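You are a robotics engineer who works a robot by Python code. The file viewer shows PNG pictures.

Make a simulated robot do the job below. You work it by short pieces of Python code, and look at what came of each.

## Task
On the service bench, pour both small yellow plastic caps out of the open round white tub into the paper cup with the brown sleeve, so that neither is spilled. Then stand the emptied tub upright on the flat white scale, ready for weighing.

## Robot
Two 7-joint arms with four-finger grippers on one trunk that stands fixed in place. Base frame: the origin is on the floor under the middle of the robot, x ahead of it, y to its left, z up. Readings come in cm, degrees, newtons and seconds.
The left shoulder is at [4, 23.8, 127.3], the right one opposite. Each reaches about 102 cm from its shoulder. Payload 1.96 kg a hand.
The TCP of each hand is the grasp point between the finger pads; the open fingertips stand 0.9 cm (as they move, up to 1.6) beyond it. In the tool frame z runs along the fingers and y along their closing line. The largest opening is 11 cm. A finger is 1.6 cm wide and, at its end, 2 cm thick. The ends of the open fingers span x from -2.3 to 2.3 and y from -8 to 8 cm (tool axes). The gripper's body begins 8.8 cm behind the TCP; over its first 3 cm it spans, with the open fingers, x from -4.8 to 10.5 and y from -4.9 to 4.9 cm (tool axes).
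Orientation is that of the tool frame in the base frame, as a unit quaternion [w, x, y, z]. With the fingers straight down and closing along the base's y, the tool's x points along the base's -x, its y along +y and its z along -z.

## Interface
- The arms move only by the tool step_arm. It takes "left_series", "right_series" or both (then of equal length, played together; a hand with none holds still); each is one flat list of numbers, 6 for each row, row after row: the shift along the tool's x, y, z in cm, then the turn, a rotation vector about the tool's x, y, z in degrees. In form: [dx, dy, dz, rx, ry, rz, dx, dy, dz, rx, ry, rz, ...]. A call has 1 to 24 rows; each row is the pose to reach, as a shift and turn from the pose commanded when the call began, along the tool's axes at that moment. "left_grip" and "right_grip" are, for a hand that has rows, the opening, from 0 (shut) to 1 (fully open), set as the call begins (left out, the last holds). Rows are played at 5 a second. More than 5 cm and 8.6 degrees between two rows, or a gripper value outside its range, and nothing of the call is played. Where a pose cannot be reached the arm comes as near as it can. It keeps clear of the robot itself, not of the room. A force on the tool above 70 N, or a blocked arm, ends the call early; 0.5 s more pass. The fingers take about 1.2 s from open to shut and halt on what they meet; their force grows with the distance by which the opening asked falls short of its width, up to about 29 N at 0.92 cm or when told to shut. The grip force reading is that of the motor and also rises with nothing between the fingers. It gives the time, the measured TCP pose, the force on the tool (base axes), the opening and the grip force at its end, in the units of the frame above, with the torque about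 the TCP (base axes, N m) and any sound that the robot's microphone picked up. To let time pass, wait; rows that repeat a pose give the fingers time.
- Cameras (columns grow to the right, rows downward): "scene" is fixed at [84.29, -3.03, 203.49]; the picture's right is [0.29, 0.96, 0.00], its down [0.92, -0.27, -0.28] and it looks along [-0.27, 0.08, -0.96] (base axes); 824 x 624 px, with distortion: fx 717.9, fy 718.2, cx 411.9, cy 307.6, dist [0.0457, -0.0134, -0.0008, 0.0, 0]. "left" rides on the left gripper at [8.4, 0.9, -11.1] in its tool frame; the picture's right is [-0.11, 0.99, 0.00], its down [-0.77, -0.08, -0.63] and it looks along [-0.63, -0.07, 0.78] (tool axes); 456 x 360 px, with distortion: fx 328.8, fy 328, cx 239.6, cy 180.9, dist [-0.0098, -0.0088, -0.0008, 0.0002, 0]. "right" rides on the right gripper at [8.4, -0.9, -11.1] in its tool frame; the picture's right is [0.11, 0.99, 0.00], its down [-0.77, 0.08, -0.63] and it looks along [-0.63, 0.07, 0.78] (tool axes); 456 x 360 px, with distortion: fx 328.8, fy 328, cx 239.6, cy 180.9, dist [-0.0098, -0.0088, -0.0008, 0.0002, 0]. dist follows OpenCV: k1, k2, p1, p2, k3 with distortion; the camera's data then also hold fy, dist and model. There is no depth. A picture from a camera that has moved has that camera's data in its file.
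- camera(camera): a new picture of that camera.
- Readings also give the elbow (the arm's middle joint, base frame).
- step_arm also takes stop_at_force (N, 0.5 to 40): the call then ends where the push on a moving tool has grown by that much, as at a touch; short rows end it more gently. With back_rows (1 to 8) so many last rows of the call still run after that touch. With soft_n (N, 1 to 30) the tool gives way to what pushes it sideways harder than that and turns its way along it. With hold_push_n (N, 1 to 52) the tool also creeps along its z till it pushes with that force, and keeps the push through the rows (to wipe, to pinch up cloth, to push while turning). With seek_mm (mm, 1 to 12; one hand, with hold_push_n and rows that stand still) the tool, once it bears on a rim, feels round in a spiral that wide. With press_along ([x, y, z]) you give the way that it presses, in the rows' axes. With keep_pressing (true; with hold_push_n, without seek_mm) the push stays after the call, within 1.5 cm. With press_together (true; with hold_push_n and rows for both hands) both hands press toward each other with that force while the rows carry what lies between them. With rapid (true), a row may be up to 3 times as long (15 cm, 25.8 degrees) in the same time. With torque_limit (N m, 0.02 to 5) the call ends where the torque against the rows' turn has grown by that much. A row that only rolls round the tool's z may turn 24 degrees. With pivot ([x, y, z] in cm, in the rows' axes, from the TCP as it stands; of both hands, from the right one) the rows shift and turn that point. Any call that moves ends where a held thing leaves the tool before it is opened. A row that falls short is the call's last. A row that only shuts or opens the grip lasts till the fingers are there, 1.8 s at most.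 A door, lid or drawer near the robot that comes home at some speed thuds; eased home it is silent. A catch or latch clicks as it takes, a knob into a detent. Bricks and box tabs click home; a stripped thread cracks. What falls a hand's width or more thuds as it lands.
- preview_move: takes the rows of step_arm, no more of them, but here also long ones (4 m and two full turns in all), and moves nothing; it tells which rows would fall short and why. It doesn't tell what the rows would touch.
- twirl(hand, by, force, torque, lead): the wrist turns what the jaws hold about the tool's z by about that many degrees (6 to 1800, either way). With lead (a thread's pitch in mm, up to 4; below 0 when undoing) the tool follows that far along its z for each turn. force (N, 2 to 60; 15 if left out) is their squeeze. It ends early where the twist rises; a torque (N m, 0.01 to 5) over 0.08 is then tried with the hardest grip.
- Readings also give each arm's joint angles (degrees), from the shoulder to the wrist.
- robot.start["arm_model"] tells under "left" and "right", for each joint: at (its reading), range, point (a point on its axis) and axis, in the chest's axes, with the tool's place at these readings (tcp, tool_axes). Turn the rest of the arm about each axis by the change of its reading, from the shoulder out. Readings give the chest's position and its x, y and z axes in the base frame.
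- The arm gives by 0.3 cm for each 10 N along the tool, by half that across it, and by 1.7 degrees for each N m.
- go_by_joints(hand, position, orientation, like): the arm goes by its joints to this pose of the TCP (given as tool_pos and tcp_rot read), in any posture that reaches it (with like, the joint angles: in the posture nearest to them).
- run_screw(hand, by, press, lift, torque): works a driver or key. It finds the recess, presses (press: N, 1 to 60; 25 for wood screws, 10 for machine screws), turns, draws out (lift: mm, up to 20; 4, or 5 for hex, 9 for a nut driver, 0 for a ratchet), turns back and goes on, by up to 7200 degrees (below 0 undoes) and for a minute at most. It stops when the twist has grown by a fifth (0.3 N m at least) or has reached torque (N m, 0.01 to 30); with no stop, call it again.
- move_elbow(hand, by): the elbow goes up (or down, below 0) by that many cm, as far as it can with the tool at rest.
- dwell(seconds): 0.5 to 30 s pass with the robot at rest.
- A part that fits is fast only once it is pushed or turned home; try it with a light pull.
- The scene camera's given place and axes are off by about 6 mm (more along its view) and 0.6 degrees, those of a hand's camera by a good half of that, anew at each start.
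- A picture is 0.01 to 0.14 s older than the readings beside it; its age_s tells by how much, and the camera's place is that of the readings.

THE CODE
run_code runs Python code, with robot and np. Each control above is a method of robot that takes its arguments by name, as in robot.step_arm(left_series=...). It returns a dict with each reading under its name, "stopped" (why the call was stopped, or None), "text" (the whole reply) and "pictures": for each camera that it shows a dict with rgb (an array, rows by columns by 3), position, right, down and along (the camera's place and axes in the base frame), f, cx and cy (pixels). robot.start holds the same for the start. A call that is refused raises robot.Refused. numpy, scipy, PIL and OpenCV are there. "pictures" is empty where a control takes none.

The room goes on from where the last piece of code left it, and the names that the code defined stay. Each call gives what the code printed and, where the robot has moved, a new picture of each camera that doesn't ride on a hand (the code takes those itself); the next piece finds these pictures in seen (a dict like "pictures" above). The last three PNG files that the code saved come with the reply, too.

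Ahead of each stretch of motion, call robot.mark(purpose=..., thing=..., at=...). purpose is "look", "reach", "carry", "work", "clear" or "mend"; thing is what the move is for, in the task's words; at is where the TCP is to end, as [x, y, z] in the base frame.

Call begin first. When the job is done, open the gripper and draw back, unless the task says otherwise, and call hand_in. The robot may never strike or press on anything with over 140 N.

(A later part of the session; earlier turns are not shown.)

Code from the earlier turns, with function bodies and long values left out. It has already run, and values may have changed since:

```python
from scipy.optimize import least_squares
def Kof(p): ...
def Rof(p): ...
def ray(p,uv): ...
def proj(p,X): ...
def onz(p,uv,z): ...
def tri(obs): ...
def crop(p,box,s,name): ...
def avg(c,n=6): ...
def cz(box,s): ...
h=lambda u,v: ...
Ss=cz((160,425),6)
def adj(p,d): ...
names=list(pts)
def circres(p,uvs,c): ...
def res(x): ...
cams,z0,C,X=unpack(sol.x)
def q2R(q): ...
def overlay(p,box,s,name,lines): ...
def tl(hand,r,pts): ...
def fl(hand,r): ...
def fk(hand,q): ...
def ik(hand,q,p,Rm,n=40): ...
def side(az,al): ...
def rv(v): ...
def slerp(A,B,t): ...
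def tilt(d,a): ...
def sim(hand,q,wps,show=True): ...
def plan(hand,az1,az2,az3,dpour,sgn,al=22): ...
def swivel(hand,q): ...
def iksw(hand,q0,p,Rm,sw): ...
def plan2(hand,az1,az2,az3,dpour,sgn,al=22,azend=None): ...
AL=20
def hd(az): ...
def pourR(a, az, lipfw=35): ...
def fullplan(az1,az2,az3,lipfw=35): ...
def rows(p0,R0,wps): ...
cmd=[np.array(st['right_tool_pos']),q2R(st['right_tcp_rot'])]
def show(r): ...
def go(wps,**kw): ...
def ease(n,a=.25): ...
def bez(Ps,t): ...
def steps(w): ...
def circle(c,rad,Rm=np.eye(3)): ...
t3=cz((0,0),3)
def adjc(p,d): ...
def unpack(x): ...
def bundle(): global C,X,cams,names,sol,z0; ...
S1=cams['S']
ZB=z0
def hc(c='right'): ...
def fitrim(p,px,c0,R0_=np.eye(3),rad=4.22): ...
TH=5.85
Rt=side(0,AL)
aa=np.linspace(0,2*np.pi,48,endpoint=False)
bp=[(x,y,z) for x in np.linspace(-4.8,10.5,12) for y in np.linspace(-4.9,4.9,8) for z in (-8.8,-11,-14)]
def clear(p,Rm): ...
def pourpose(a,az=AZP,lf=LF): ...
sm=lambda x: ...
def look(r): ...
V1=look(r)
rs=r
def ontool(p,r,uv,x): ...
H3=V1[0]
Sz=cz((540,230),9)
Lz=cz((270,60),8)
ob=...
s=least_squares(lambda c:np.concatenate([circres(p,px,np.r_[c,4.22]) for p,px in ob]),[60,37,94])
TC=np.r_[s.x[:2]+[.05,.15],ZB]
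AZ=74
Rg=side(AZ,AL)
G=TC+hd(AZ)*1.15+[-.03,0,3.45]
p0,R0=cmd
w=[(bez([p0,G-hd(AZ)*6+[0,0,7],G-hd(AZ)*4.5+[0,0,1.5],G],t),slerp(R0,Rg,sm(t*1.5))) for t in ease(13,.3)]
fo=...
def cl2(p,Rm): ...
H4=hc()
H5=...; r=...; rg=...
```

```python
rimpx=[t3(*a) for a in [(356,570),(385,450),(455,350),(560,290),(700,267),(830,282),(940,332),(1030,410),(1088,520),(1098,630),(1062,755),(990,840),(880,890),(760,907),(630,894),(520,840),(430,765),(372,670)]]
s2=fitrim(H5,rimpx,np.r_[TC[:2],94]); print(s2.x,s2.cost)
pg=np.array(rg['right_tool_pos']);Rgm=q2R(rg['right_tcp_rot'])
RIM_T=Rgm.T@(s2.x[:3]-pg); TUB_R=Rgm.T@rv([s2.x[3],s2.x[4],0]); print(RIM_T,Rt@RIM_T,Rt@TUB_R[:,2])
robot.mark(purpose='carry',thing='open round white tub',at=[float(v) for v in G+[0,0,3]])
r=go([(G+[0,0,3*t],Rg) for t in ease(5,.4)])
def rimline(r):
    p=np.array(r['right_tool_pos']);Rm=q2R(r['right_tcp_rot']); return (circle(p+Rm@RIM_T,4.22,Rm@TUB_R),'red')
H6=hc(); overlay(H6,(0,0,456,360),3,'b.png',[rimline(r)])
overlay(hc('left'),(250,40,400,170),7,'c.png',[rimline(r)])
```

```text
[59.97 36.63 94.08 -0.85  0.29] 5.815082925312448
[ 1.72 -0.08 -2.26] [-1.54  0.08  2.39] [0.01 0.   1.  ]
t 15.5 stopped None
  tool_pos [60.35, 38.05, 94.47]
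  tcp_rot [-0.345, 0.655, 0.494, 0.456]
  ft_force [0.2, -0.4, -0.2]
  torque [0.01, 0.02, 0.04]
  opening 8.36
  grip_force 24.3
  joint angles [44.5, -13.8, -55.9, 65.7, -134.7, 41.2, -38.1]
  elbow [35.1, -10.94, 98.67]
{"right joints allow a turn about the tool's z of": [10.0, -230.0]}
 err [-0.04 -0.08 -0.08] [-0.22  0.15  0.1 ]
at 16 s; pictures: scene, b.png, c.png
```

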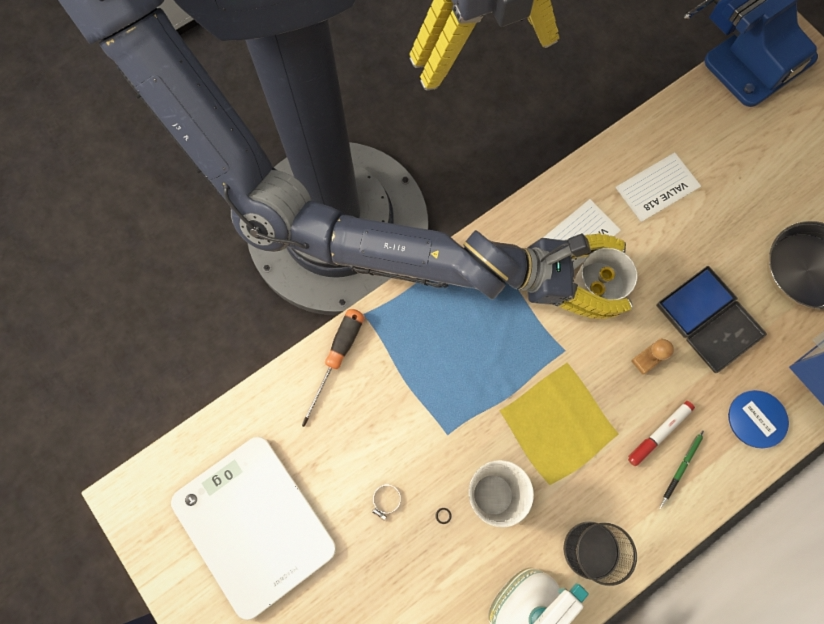

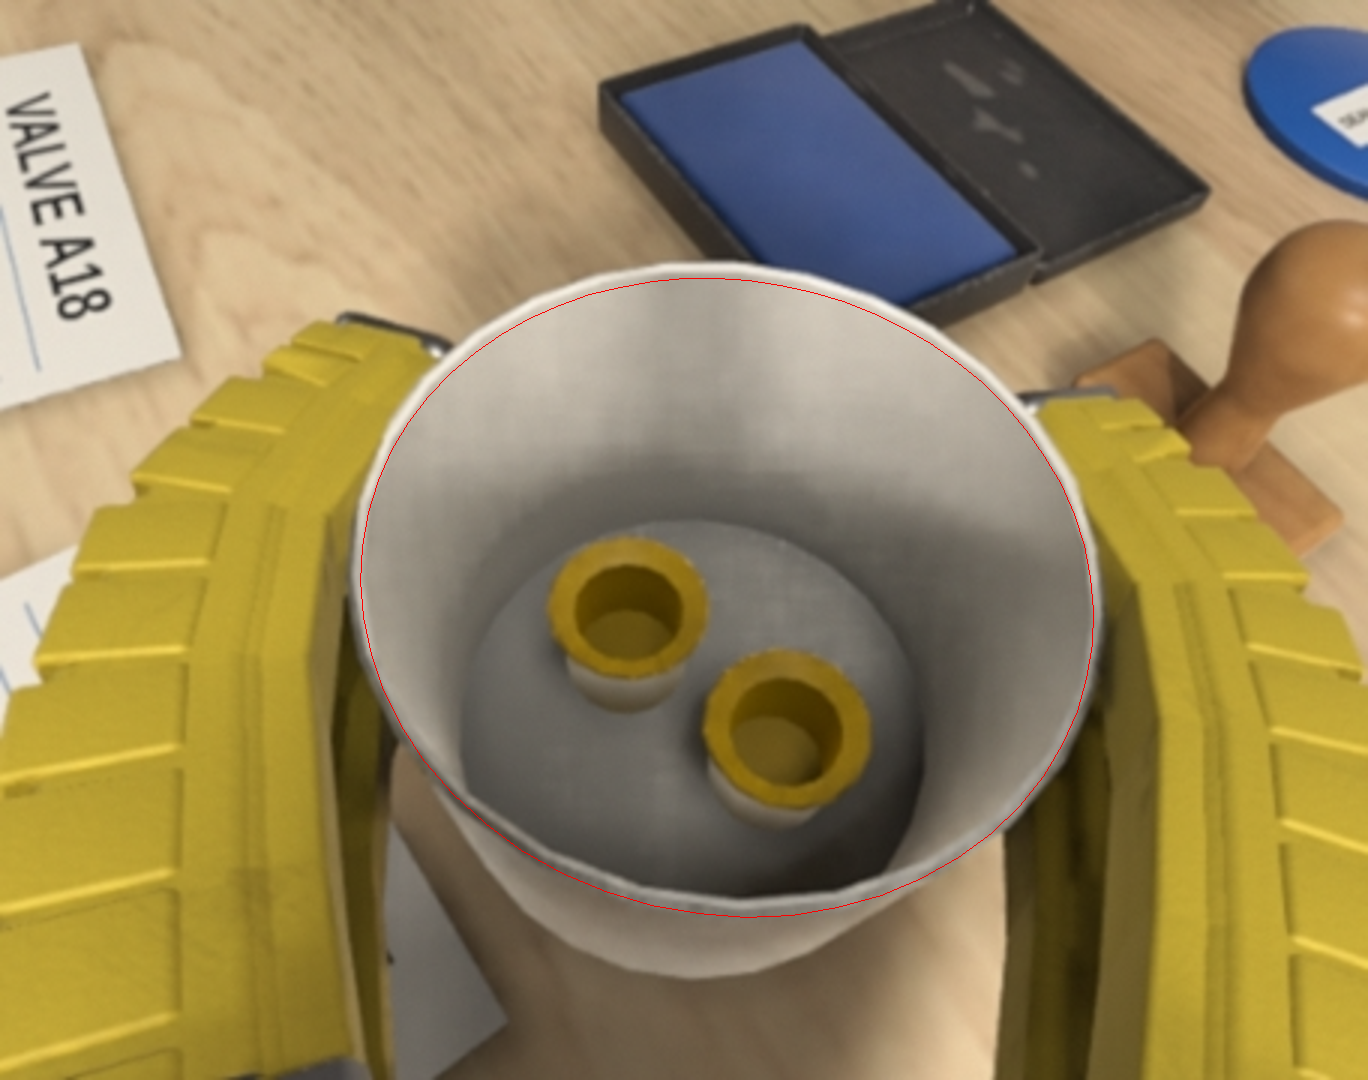

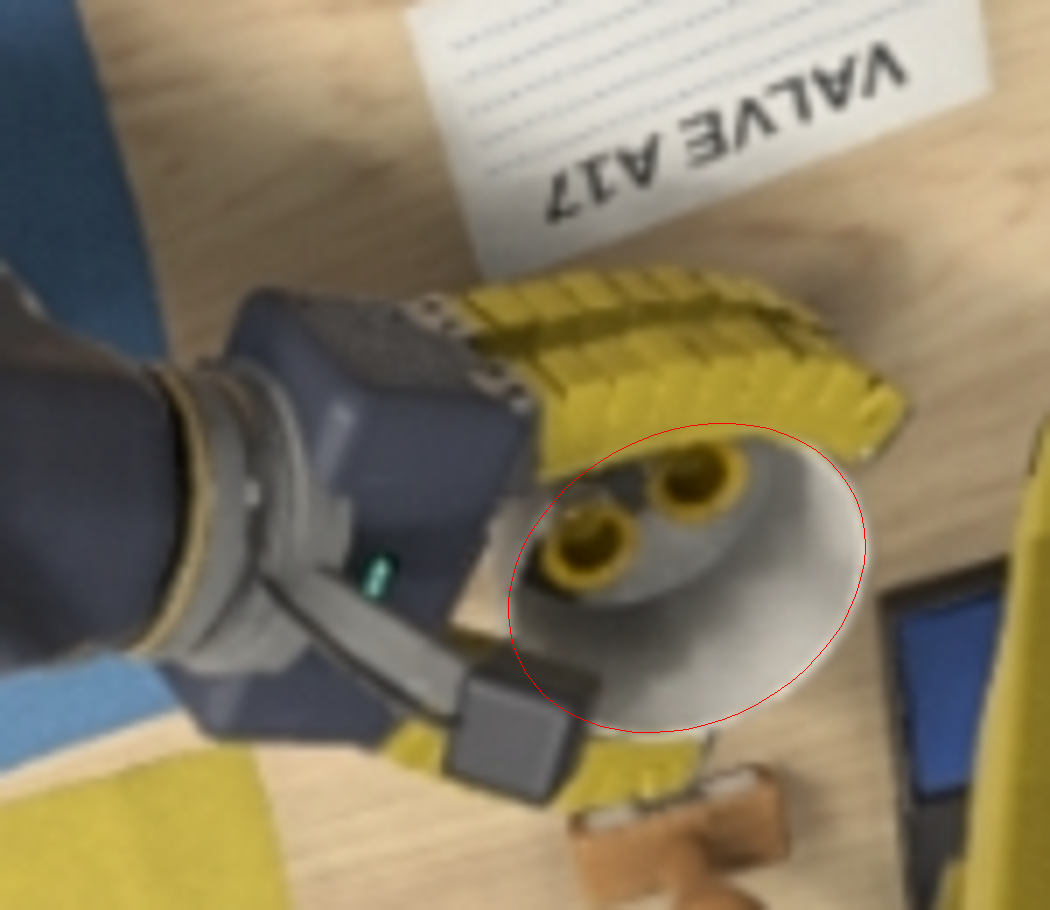

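```python
print([ontool(H6,r,t3(*a),2.3) for a in [(1112,392),(1185,440),(1255,510),(1308,575),(1360,665),(340,318),(265,360),(192,415),(133,478),(75,562),(35,658)]])
RIMO=np.array([-1.48,.08,2.42]); RIM_T=Rt.T@RIMO; TUB_R=Rt.T
tubpts=np.concatenate([RIMO+np.c_[rr*np.cos(aa),rr*np.sin(aa),0*aa-t] for t,rr in zip(np.linspace(0,TH,12),np.linspace(4.28,4,12))])@Rt
fp=[]
for z in np.linspace(-8.8,1.1,21):
    yi=np.interp(z,[-8.8,-5,-2.5,1.1],[2.3,3.9,4.3,3.7]);yo=np.interp(z,[-8.8,-5.5,-3,-1,1.1],[4.9,6.3,6.7,6.4,5.6])
    for x in np.linspace(-2.3,2.3,7):
        for y in (yi,(yi+yo)/2,yo): fp+=[(x,y,z),(x,-y,z)]
bp=[(x,y,z) for x in np.linspace(-4.8,4.8,9) for y in np.linspace(-4.9,4.9,8) for z in (-8.8,-11,-14)]+[(x,y,z) for x in np.linspace(4.8,10.5,6) for y in np.linspace(-3.5,2.5,5) for z in (-8.8,-11,-14)]
allp=np.r_[tubpts,fp,bp]
for az,lf in [(60,45),(60,55),(55,55),(50,55),(55,62),(48,62)]:
    print(az,lf)
    w=[pourpose(a,az,lf) for a in (45,70,90,105,120,135)]
    print(np.array([clear(*x) for x in w]).T)
    ww=[(G+[1,-1,8],Rg)]+w
    sim('right',r['right_joint angles'],ww); print(robot.preview_move(right_series=rows(*cmd,ww))['text'])
```

```text
[array([2.3 , 5.27, 1.03]), array([ 2.3 ,  5.92, -0.12]), array([ 2.3 ,  6.23, -1.63]), array([ 2.3 ,  6.33, -2.83]), array([ 2.3 ,  6.2 , -4.25]), array([ 2.3 , -5.53,  1.09]), array([ 2.3 , -6.09, -0.19]), array([ 2.3 , -6.43, -1.55]), array([ 2.3 , -6.53, -2.81]), array([ 2.3 , -6.46, -4.16]), array([ 2.3 , -6.19, -5.39])]
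60 45
[[ 2.61  1.88  1.42  1.22  1.07  1.04]
 [ 2.17  1.75  1.17  0.91  0.87 -2.  ]
 [86.76 89.81 90.89 91.48 92.27 92.7 ]]
[ 61.  37. 100.] [  48.  -13.  -55.   70. -137.   46.  -34.] err 0.00 elb [ 37. -12. 100.] wr [ 55.  17. 107.]
[ 80.  12. 106.] [  66.   -0.  -43.   60. -147.   83.    2.] err 0.00 elb [ 45. -21. 111.] wr [ 72.  -2. 122.]
[ 82.  14. 106.] [  69.   -8.  -36.   47. -153.   84.   30.] err 0.00 elb [ 46. -16. 114.] wr [ 75.   0. 123.]
[ 85.  14. 106.] [  68.  -10.  -26.   42. -154.   79.   51.] err 0.01 elb [ 45. -15. 114.] wr [ 76.  -1. 121.]
[ 86.  13. 106.] [  64.  -11.  -18.   43. -153.   74.   61.] err 0.01 elb [ 44. -15. 111.] wr [ 76.  -3. 118.]
[ 86.  12. 106.] [  60.  -11.   -9.   45. -148.   70.   66.] err 0.01 elb [ 43. -15. 108.] wr [ 76.  -6. 115.]
[ 87.  10. 105.] [  57.  -12.   -1.   45. -139.   66.   66.] err 0.01 elb [ 42. -15. 106.] wr [ 76.  -9. 110.]
every row is in reach
60 55
[[ 3.32  2.36  1.61  1.25  1.14  1.27]
 [ 2.42  2.28  1.56  1.28  1.21 -1.5 ]
 [87.03 90.41 90.94 91.95 92.45 92.6 ]]
[ 61.  37. 100.] [  48.  -13.  -55.   70. -137.   46.  -34.] err 0.00 elb [ 37. -12. 100.] wr [ 55.  17. 107.]
[ 80.  10. 106.] [  70.    0.  -48.   58. -146.   88.   -3.] err 0.00 elb [ 46. -22. 114.] wr [ 73.  -2. 124.]
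[ 82.  13. 106.] [  75.  -10.  -41.   37. -153.   90.   30.] err 0.00 elb [ 46. -14. 119.] wr [ 76.   3. 125.]
[ 85.  14. 105.] [  75.  -13.  -30.   29. -154.   81.   57.] err 0.00 elb [ 46. -13. 119.] wr [ 78.   1. 123.]
[ 86.  13. 105.] [  69.  -11.  -23.   36. -153.   77.   71.] err 0.00 elb [ 46. -14. 115.] wr [ 77.  -2. 120.]
[ 87.  12. 105.] [  63.  -10.  -15.   43. -149.   72.   78.] err 0.00 elb [ 44. -15. 110.] wr [ 77.  -5. 117.]
[ 87.  10. 105.] [  58.  -11.   -6.   46. -141.   67.   77.] err 0.00 elb [ 43. -15. 107.] wr [ 76.  -8. 112.]
every row is in reach
55 55
[[ 3.32  2.36  1.61  1.25  1.14  1.27]
 [ 2.42  2.28  1.56  1.28  1.21 -1.5 ]
 [86.68 90.22 91.06 92.17 92.49 92.47]]
[ 61.  37. 100.] [  48.  -13.  -55.   70. -137.   46.  -34.] err 0.00 elb [ 37. -12. 100.] wr [ 55.  17. 107.]
[ 80.  11. 106.] [  69.   -1.  -46.   60. -152.   89.    3.] err 0.00 elb [ 46. -21. 113.] wr [ 72.  -1. 124.]
[ 82.  14. 106.] [  74.  -11.  -38.   38. -159.   90.   36.] err 0.00 elb [ 46. -13. 118.] wr [ 75.   4. 125.]
[ 85.  14. 105.] [  73.  -13.  -27.   33. -161.   81.   63.] err 0.00 elb [ 46. -12. 118.] wr [ 77.   2. 123.]
[ 86.  13. 105.] [  67.  -12.  -20.   40. -161.   77.   77.] err 0.00 elb [ 45. -14. 114.] wr [ 76.  -1. 120.]
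[ 87.  12. 105.] [  61.  -12.  -12.   47. -157.   71.   84.] err 0.00 elb [ 43. -14. 109.] wr [ 75.  -4. 117.]
[ 87.  10. 105.] [  55.  -13.   -3.   51. -149.   65.   83.] err 0.00 elb [ 41. -14. 105.] wr [ 74.  -7. 112.]
every row is in reach
50 55
[[ 3.32  2.36  1.61  1.25  1.14  1.27]
 [ 2.42  2.28  1.56  1.28  1.21 -1.5 ]
 [86.33 90.   91.45 92.35 92.48 92.3 ]]
[ 61.  37. 100.] [  48.  -13.  -55.   70. -137.   46.  -34.] err 0.00 elb [ 37. -12. 100.] wr [ 55.  17. 107.]
[ 80.  12. 106.] [  68.   -2.  -45.   61. -158.   90.    8.] err 0.00 elb [ 46. -20. 113.] wr [ 71.   1. 124.]
[ 83.  14. 106.] [  74.  -12.  -39.   39. -162.   89.   42.] err 0.00 elb [ 46. -13. 118.] wr [ 75.   5. 125.]
[ 86.  14. 105.] [  73.  -13.  -31.   35. -162.   80.   71.] err 0.01 elb [ 46. -12. 117.] wr [ 76.   3. 123.]
[ 87.  13. 105.] [  66.  -11.  -24.   43. -162.   74.   86.] err 0.00 elb [ 45. -14. 113.] wr [ 75.  -0. 120.]
[ 87.  12. 105.] [  59.  -11.  -16.   51. -159.   68.   93.] err 0.00 elb [ 43. -15. 108.] wr [ 74.  -3. 117.]
[ 87.  10. 105.] [  53.  -12.   -7.   56. -151.   60.   93.] err 0.00 elb [ 40. -14. 104.] wr [ 73.  -6. 112.]
every row is in reach
55 62
[[ 3.34  2.77  1.83  1.53  1.42  1.47]
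 [ 2.42  2.61  1.94  1.65  1.54 -1.17]
 [86.94 90.66 91.49 92.39 92.5  92.31]]
[ 61.  37. 100.] [  48.  -13.  -55.   70. -137.   46.  -34.] err 0.00 elb [ 37. -12. 100.] wr [ 55.  17. 107.]
[ 80.  10. 106.] [  71.    0.  -50.   57. -150.   91.   -2.] err 0.00 elb [ 47. -21. 115.] wr [ 72.  -1. 125.]
[ 82.  14. 105.] [  80.  -15.  -42.   26. -157.   91.   34.] err 0.01 elb [ 46. -11. 122.] wr [ 77.   5. 126.]
[ 85.  14. 105.] [  84.  -18.  -30.   10. -154.   76.   65.] err 0.10 elb [ 46.  -9. 125.] wr [ 78.   3. 124.]
[ 86.  13. 105.] [  72.  -12.  -27.   34. -156.   76.   86.] err 0.01 elb [ 46. -13. 117.] wr [ 77.  -0. 122.]
[ 87.  12. 105.] [  63.  -10.  -19.   45. -154.   71.   94.] err 0.00 elb [ 44. -15. 110.] wr [ 76.  -4. 118.]
[ 87.  10. 105.] [  56.  -10.  -11.   51. -146.   64.   93.] err 0.00 elb [ 42. -16. 106.] wr [ 75.  -7. 113.]
every row is in reach
48 62
[[ 3.34  2.77  1.83  1.53  1.42  1.47]
 [ 2.42  2.61  1.94  1.65  1.54 -1.17]
 [86.48 90.4  91.96 92.56 92.43 92.04]]
[ 61.  37. 100.] [  48.  -13.  -55.   70. -137.   46.  -34.] err 0.00 elb [ 37. -12. 100.] wr [ 55.  17. 107.]
[ 80.  11. 106.] [  70.   -2.  -48.   59. -158.   93.    6.] err 0.00 elb [ 46. -20. 114.] wr [ 71.   1. 125.]
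[ 83.  14. 105.] [  80.  -16.  -40.   25. -162.   89.   42.] err 0.01 elb [ 46. -10. 122.] wr [ 76.   6. 126.]
[ 86.  14. 105.] [  81.  -17.  -30.   17. -162.   77.   76.] err 0.00 elb [ 46.  -9. 123.] wr [ 77.   4. 124.]
[ 87.  13. 105.] [  70.  -12.  -28.   38. -162.   75.   96.] err 0.00 elb [ 45. -13. 115.] wr [ 76.   1. 122.]
[ 87.  12. 105.] [  61.  -10.  -21.   50. -161.   68.  105.] err 0.00 elb [ 43. -15. 109.] wr [ 74.  -3. 118.]
[ 87.  10. 105.] [  53.  -10.  -12.   57. -154.   59.  105.] err 0.00 elb [ 41. -15. 104.] wr [ 73.  -6. 113.]
every row is in reach
at 16 s; pictures: scene
```

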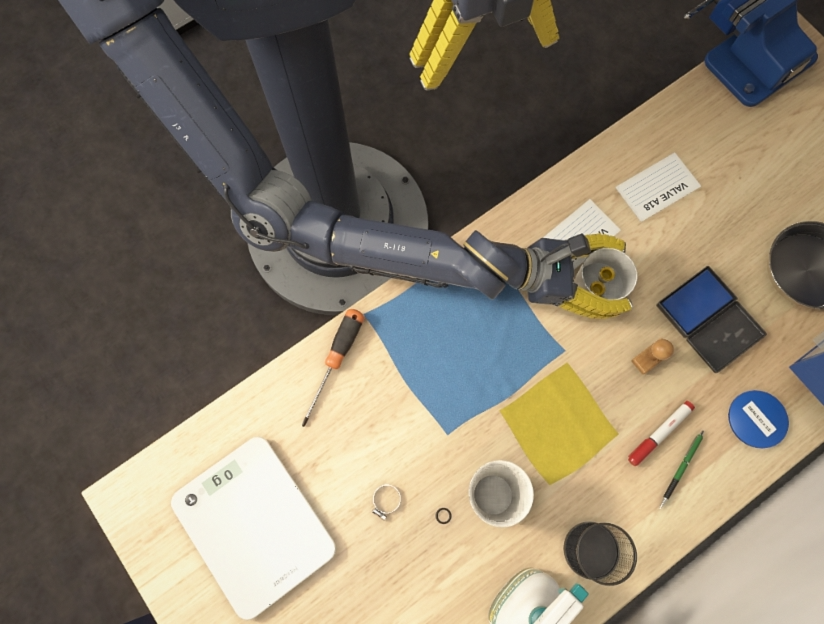

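```python
AZP,LF=56,53
pp=lambda a: pourpose(a,AZP,LF)
A0=45; pe,Re=pp(A0); p0=cmd[0].copy()
w=[]
for i,t in enumerate(ease(20,.3)):
    a=A0*sm(((i+1)/20-.35)/.65)
    w.append((bez([p0,p0+[1,-1,8],pe+[-13,16,1.5],pe],t),pourR(a,AZ+(AZP-AZ)*sm(t),LF)@Rt))
print(steps(w),min(clear(*x)[0] for x in w),robot.preview_move(right_series=rows(*cmd,w))['text'])
robot.mark(purpose='carry',thing='open round white tub, to the paper cup with the brown sleeve',at=[float(v) for v in pe])
r=go(w)
V1=look(r)
```

```text
(np.float64(3.4188756080838707), np.float64(6.685014613223166)) 3.1587127884878146 every row is in reach
t 19.9 stopped None
  tool_pos [79.55, 11.05, 105.99]
  tcp_rot [-0.257, 0.934, 0.113, 0.222]
  ft_force [-0.2, -0.6, 0.4]
  torque [0.02, -0.03, 0.01]
  opening 8.36
  grip_force 23.8
  joint angles [70.7, 2.4, -53.6, 60.8, -142.8, 82.3, 8.5]
  elbow [46.86, -23.18, 114.59]
{"right joints allow a turn about the tool's z of": [170.0, -190.0]}
 err [-0.24 -0.11 -0.01] [ 0.3  -0.05 -0.08]
at 20 s; pictures: scene, a.png, b.png, c.png
```

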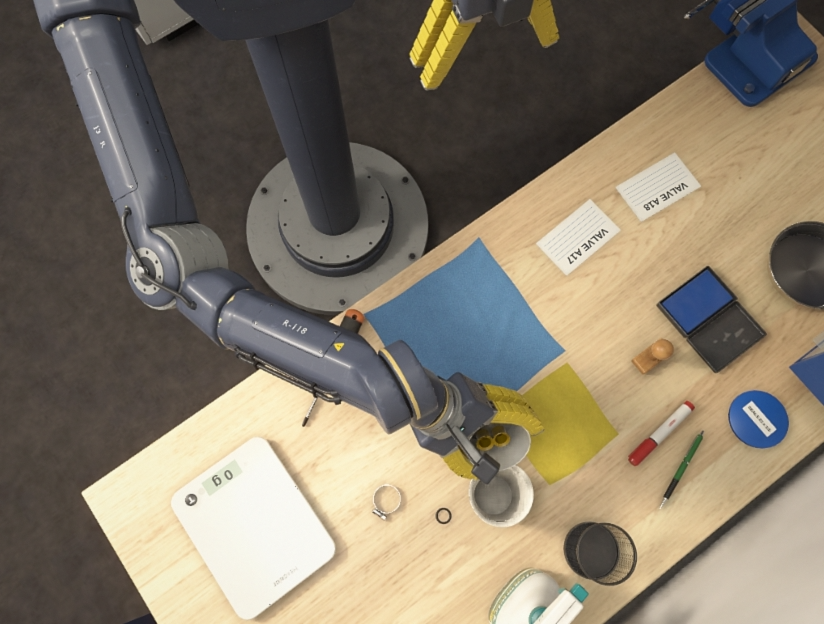

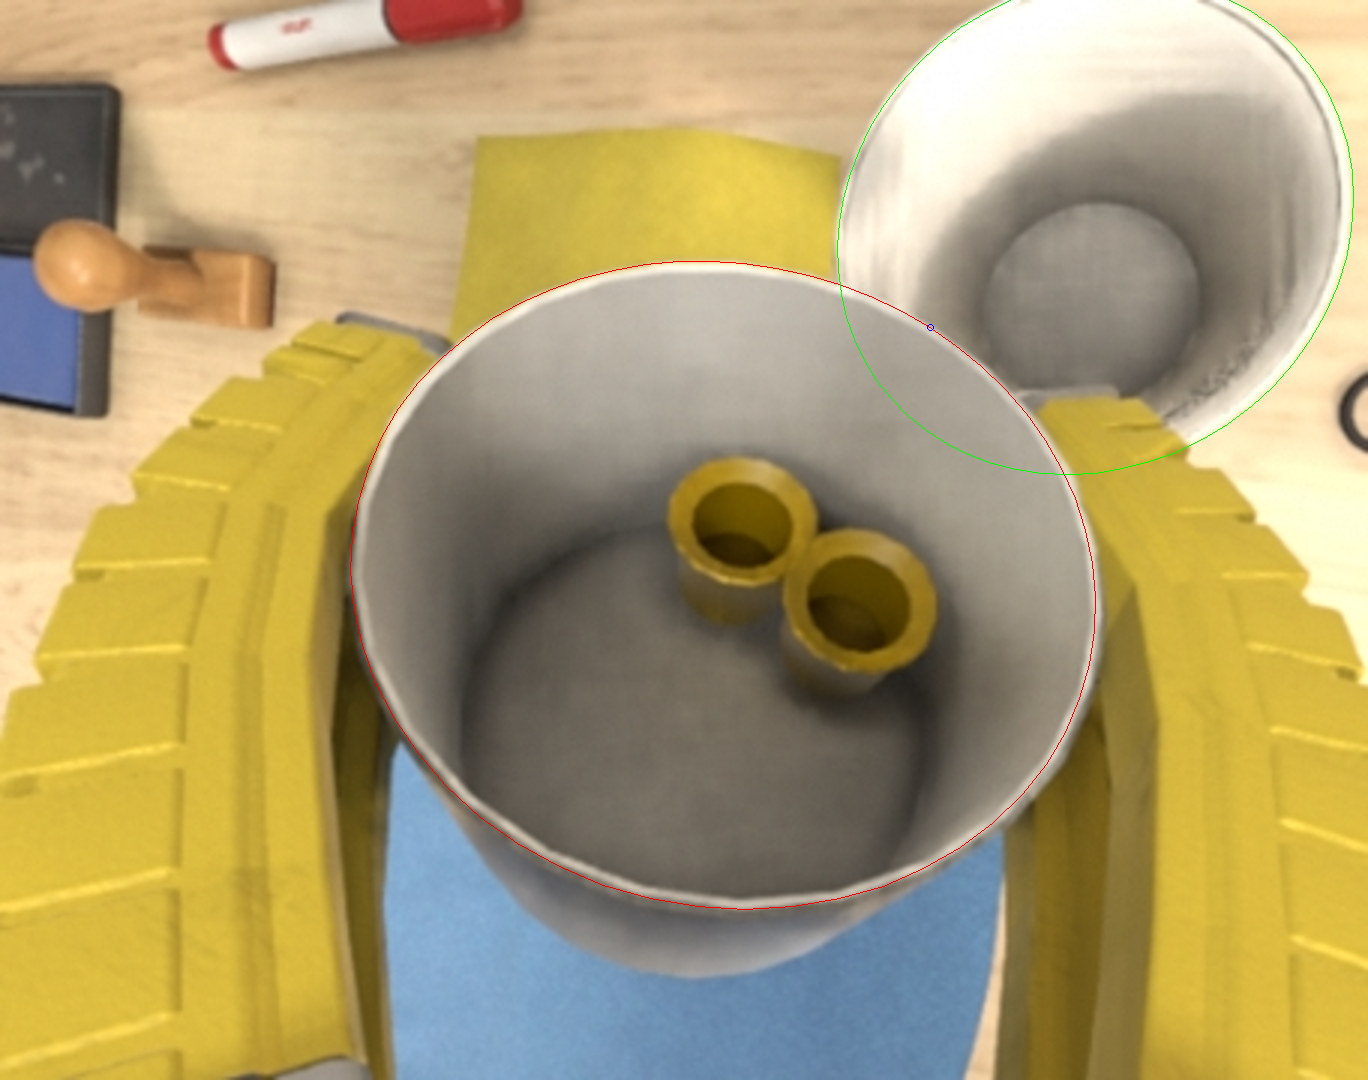

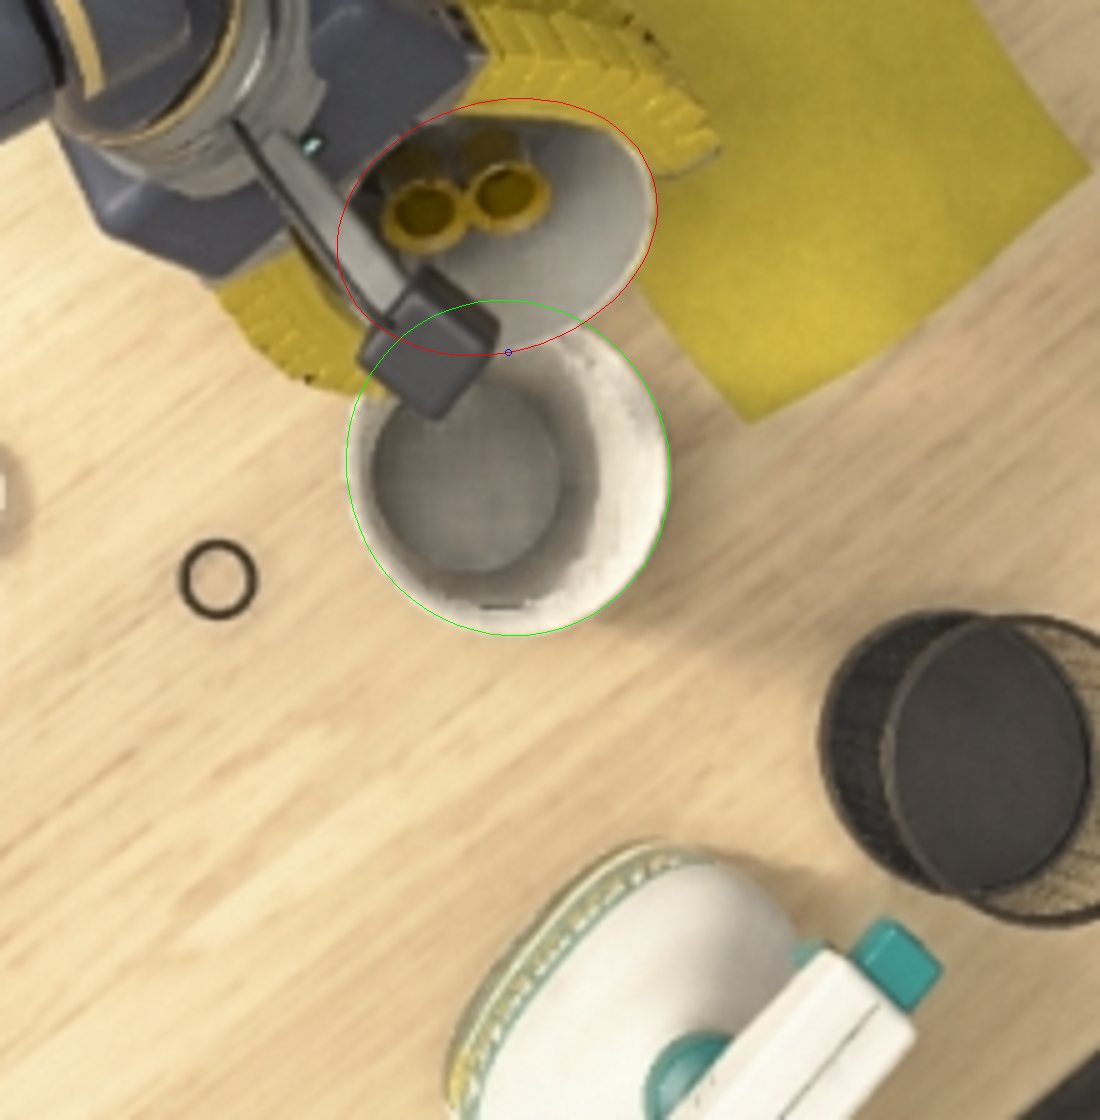

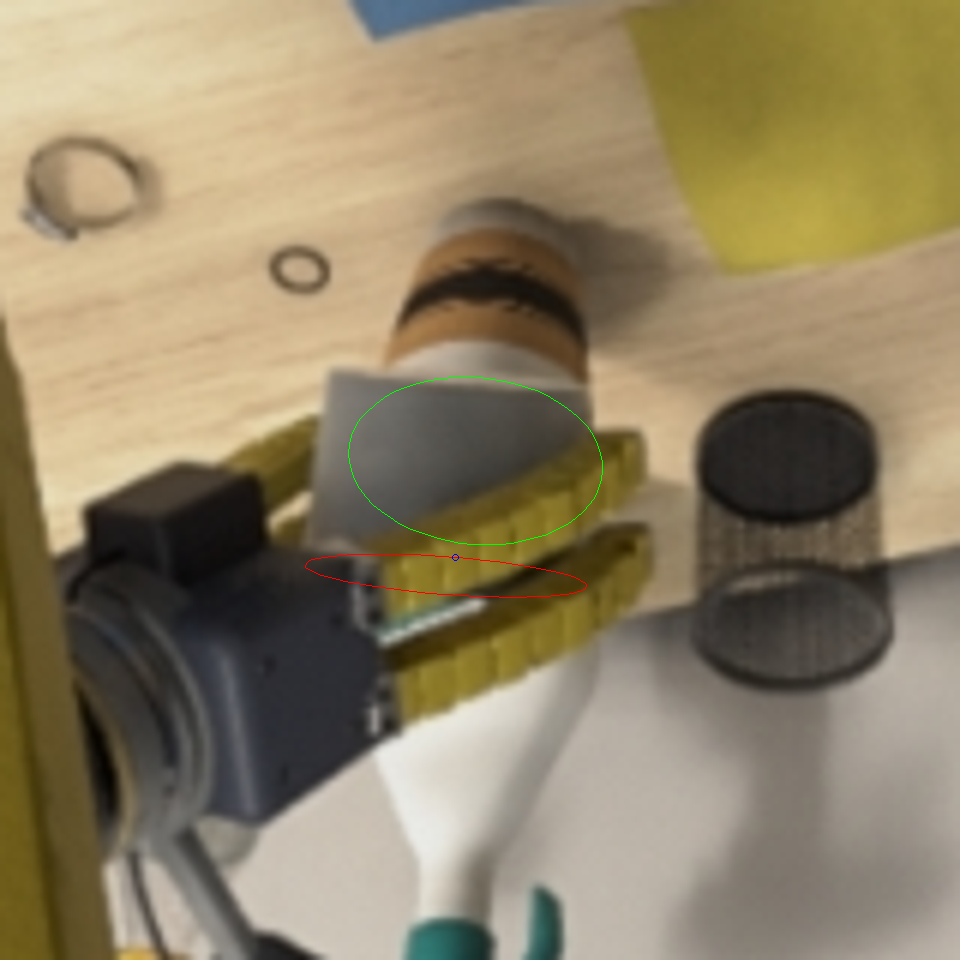

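```python
angs=[47.5,52,57,62,67,72,77,82,86.5,90.5,94,97,100,103,106,108.5,111,113.5,116,118.5,121,123,124.5,125]
w=[pp(a) for a in angs]
pv=robot.preview_move(right_series=rows(*cmd,w))['text']
print(steps(w),np.array([clear(*x) for x in w]).T,pv)
if steps(w)[1]<8.55 and pv=='every row is in reach':
    robot.mark(purpose='work',thing='pour both small yellow plastic caps into the paper cup with the brown sleeve',at=[float(v) for v in w[-1][0]])
    r=go(w)
    V2=look(r)
```

```text
(np.float64(0.8065186690754412), np.float64(8.824749195153187)) [[ 3.13  3.01  2.86  2.65  2.41  2.19  2.04  1.85  1.69  1.57  1.48  1.41
   1.33  1.26  1.21  1.17  1.14  1.12  1.1   1.1   1.1   1.12  1.13  1.13]
 [ 2.41  2.33  2.26  2.2   2.17  2.21  2.09  1.84  1.62  1.45  1.38  1.32
   1.27  1.22  1.19  1.17  1.16  1.14  1.14  1.13  1.13  1.02  0.69  0.58]
 [87.   87.49 87.88 88.9  89.75 90.33 90.64 90.71 90.6  90.91 91.29 91.55
  91.77 91.95 92.1  92.2  92.28 92.34 92.4  92.44 92.48 92.5  92.51 92.51]] every row is in reach
at 20 s; pictures: scene
```

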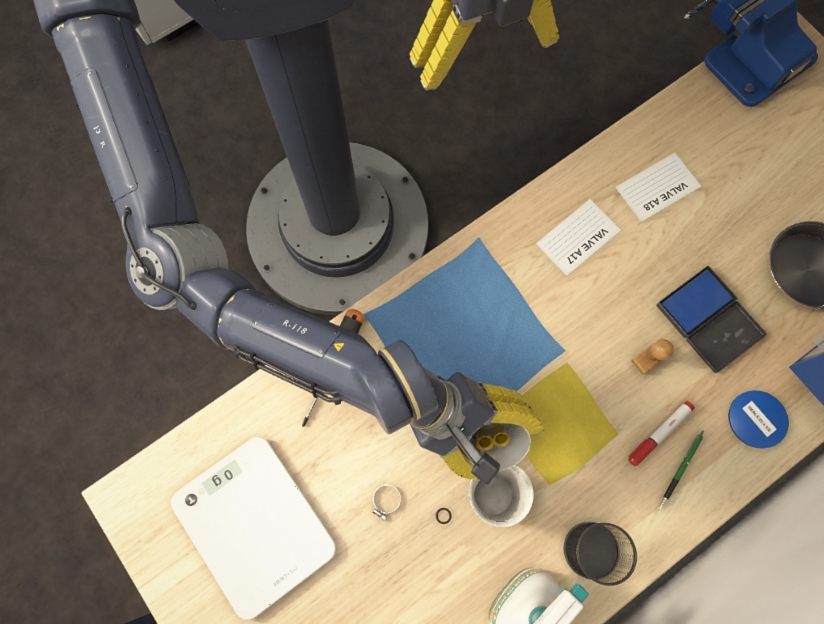

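```python
angs=[47.5,52,56.5,61,65.5,70,74.5,79,83.5,87.5,91.5,95,98,101,104,107,110,113,115.5,118,120.5,122.5,124.2,125]
w=[pp(a) for a in angs]
pv=robot.preview_move(right_series=rows(*cmd,w))['text']
print(steps(w),pv)
if steps(w)[1]<8.55 and pv=='every row is in reach':
    robot.mark(purpose='work',thing='pour both small yellow plastic caps into the paper cup with the brown sleeve',at=[float(v) for v in w[-1][0]])
    r=go(w)
    V2=look(r)
```

```text
(np.float64(0.727331813284592), np.float64(7.9269427740565535)) every row is in reach
t 24.9 stopped None
  tool_pos [86.73, 11.27, 105.43]
  tcp_rot [0.527, -0.59, 0.602, 0.107]
  ft_force [-0.1, -0.4, -1.7]
  torque [-0.02, -0.01, 0.0]
  opening 8.36
  grip_force 23.2
  joint angles [61.4, -3.6, -30.4, 48.9, -133.4, 58.3, 92.3]
  elbow [43.93, -19.45, 108.83]
{"right joints allow a turn about the tool's z of": [90.0, -270.0], 'heard': 'thud'}
 err [-0.03 -0.07  0.1 ] [-0.19  0.05 -0.07]
at 25 s; pictures: scene, a.png, b.png, c.png
```

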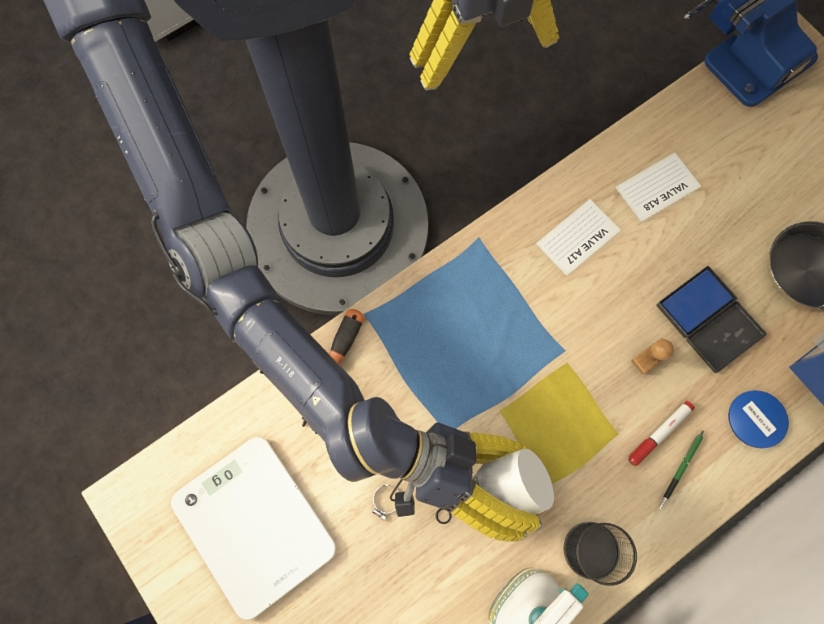

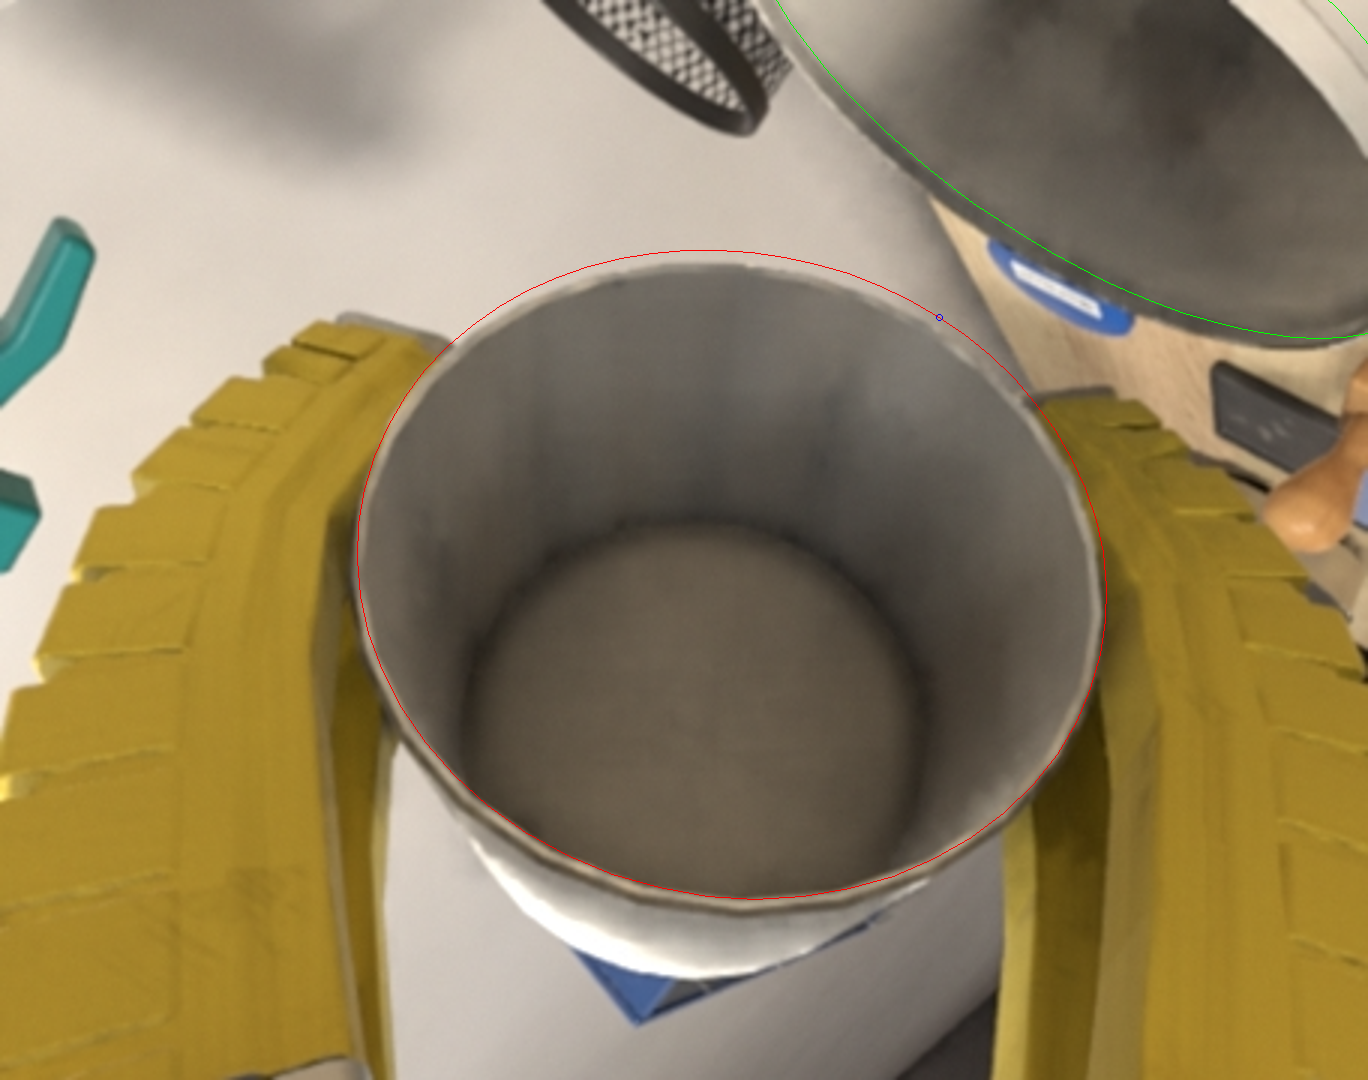

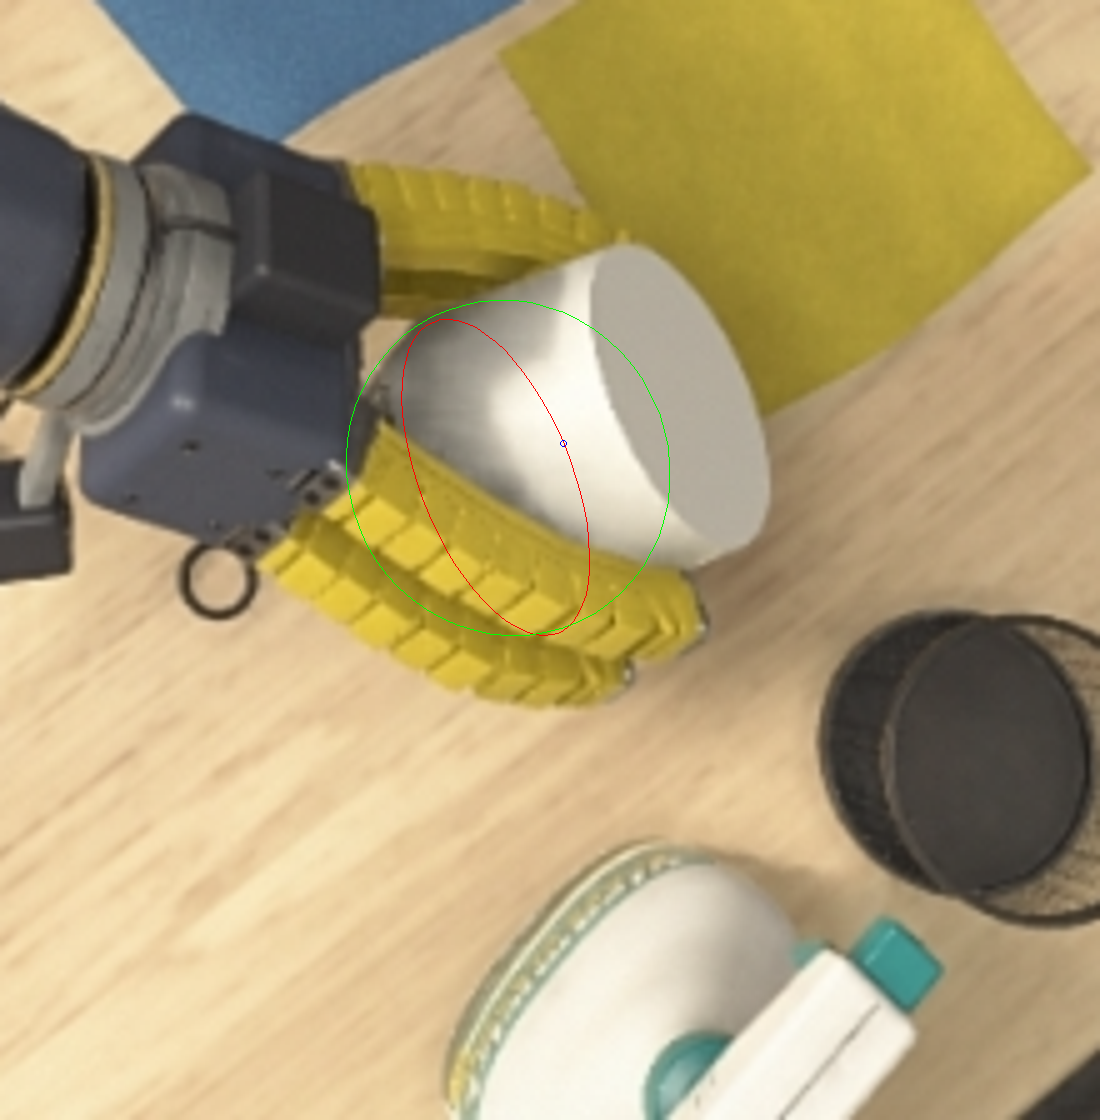

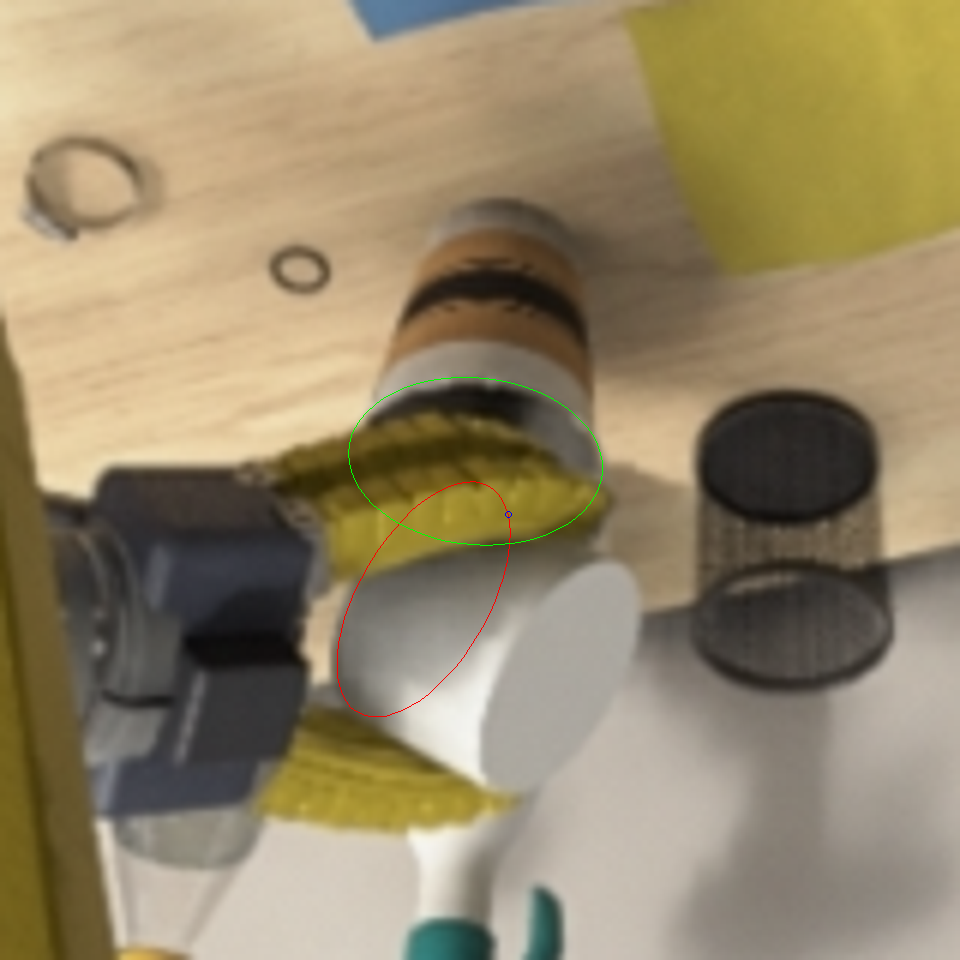

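```python
zs=X[names.index('zero')][2]
cs=np.array([onz(S1,Ss(*a),zs) for a in [(600,40),(45,440),(500,1200),(1075,760)]]); print(cs,cs.mean(0))
SCC=cs.mean(0)+hd(19)*1.0
AZ3=45; Rs=side(AZ3,AL); PL=SCC-rv([0,0,AZ3])@np.r_[RIMO[:2],0]+[0,0,3.58]
pe=PL+[0,0,1.5]; p0,R0=cmd
w=[(bez([p0,p0+[-1,-1,9],pe+[0,4,22],pe],t),slerp(R0,Rs,u)) for t,u in zip(ease(24,.35),np.r_[ease(21,.17),1,1,1])]
pv=robot.preview_move(right_series=rows(*cmd,w))['text']
cl=np.array([clear(*x) for x in w]).T
print(PL,steps(w),cl,pv)
sim('right',r['right_joint angles'],w[3::4])
if steps(w)[1]<8.55 and steps(w)[0]<4.9 and pv=='every row is in reach' and cl[0].min()>.95:
    robot.mark(purpose='carry',thing='emptied tub, to the flat white scale',at=[float(v) for v in PL])
    r=go(w)
    V3=look(r)
    overlay(V3[0],(0,0,456,360),3,'a.png',[(np.r_[cs,cs[:1]][i]+np.linspace(0,1,20)[:,None]*(np.r_[cs,cs[:1]][i+1]-cs[i]),'lime') for i in (2,3)]+[(circle(SCC,4),'red')])
    overlay(V3[1],(140,380,380,624),4,'c.png',[(circle(SCC,4),'red')])
```

```text
[[ 66.36 -22.3   89.81]
 [ 71.94 -37.98  89.81]
 [ 92.54 -31.06  89.81]
 [ 87.04 -15.2   89.81]] [ 79.47 -26.64  89.81]
[ 81.52 -25.32  93.39] (np.float64(3.420550357375672), np.float64(8.210368903664316)) [[ 1.21  1.49  1.92  2.43  3.04  3.7   4.52  5.71  6.83  8.74 10.5  12.4
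  14.42 16.46 18.53 20.66 22.4  23.64 24.35 24.98 25.51 25.96 26.21 26.29]
 [ 0.77  1.33  1.58  2.    2.65  3.53  4.56  5.68  6.44  6.73  6.81  6.65
   6.23  5.51  4.46  3.05  1.22 -0.59 -2.36 -4.04 -5.55 -6.74 -7.48 -7.73]
 [92.51 92.48 92.38 92.17 91.8  91.29 90.62 89.8  89.09 88.38 87.89 87.42
  87.   87.06 87.08 87.06 87.03 86.97 86.89 86.82 86.78 86.77 86.77 86.77]] every row is in reach
[ 87.  11. 107.] [  63.   -1.  -35.   52. -134.   58.   81.] err 0.00 elb [ 45. -21. 109.] wr [ 75.  -6. 117.]
[ 86.   6. 111.] [  64.    7.  -43.   64. -134.   59.   61.] err 0.00 elb [ 45. -27. 110.] wr [ 73. -10. 121.]
[ 84.  -6. 112.] [  63.   23.  -47.   77. -127.   56.   33.] err 0.00 elb [ 42. -39. 111.] wr [ 70. -21. 122.]
[ 82. -18. 107.] [  57.   35.  -48.   79. -111.   46.   -9.] err 0.00 elb [ 37. -48. 109.] wr [ 67. -33. 116.]
[ 82. -24.  99.] [ 49.  37. -44.  72. -94.  41. -55.] err 0.00 elb [ 33. -49. 105.] wr [ 66. -39. 106.]
[ 82. -25.  95.] [ 46.  35. -42.  68. -90.  42. -65.] err 0.00 elb [ 33. -48. 103.] wr [ 66. -40. 103.]
t 30.2 stopped None
  tool_pos [81.25, -25.31, 94.92]
  tcp_rot [-0.217, 0.759, 0.311, 0.529]
  ft_force [-0.6, 0.7, -0.7]
  torque [0.01, 0.02, -0.02]
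  opening 8.36
  grip_force 23.8
  joint angles [46.1, 36.0, -42.0, 68.9, -90.0, 41.0, -63.9]
  elbow [32.35, -48.05, 103.43]
{"right joints allow a turn about the tool's z of": [240.0, -100.0]}
 err [-0.27  0.01  0.03] [-0.15  0.19 -0.42]
at 30 s; pictures: scene, b.png, a.png, c.png
```

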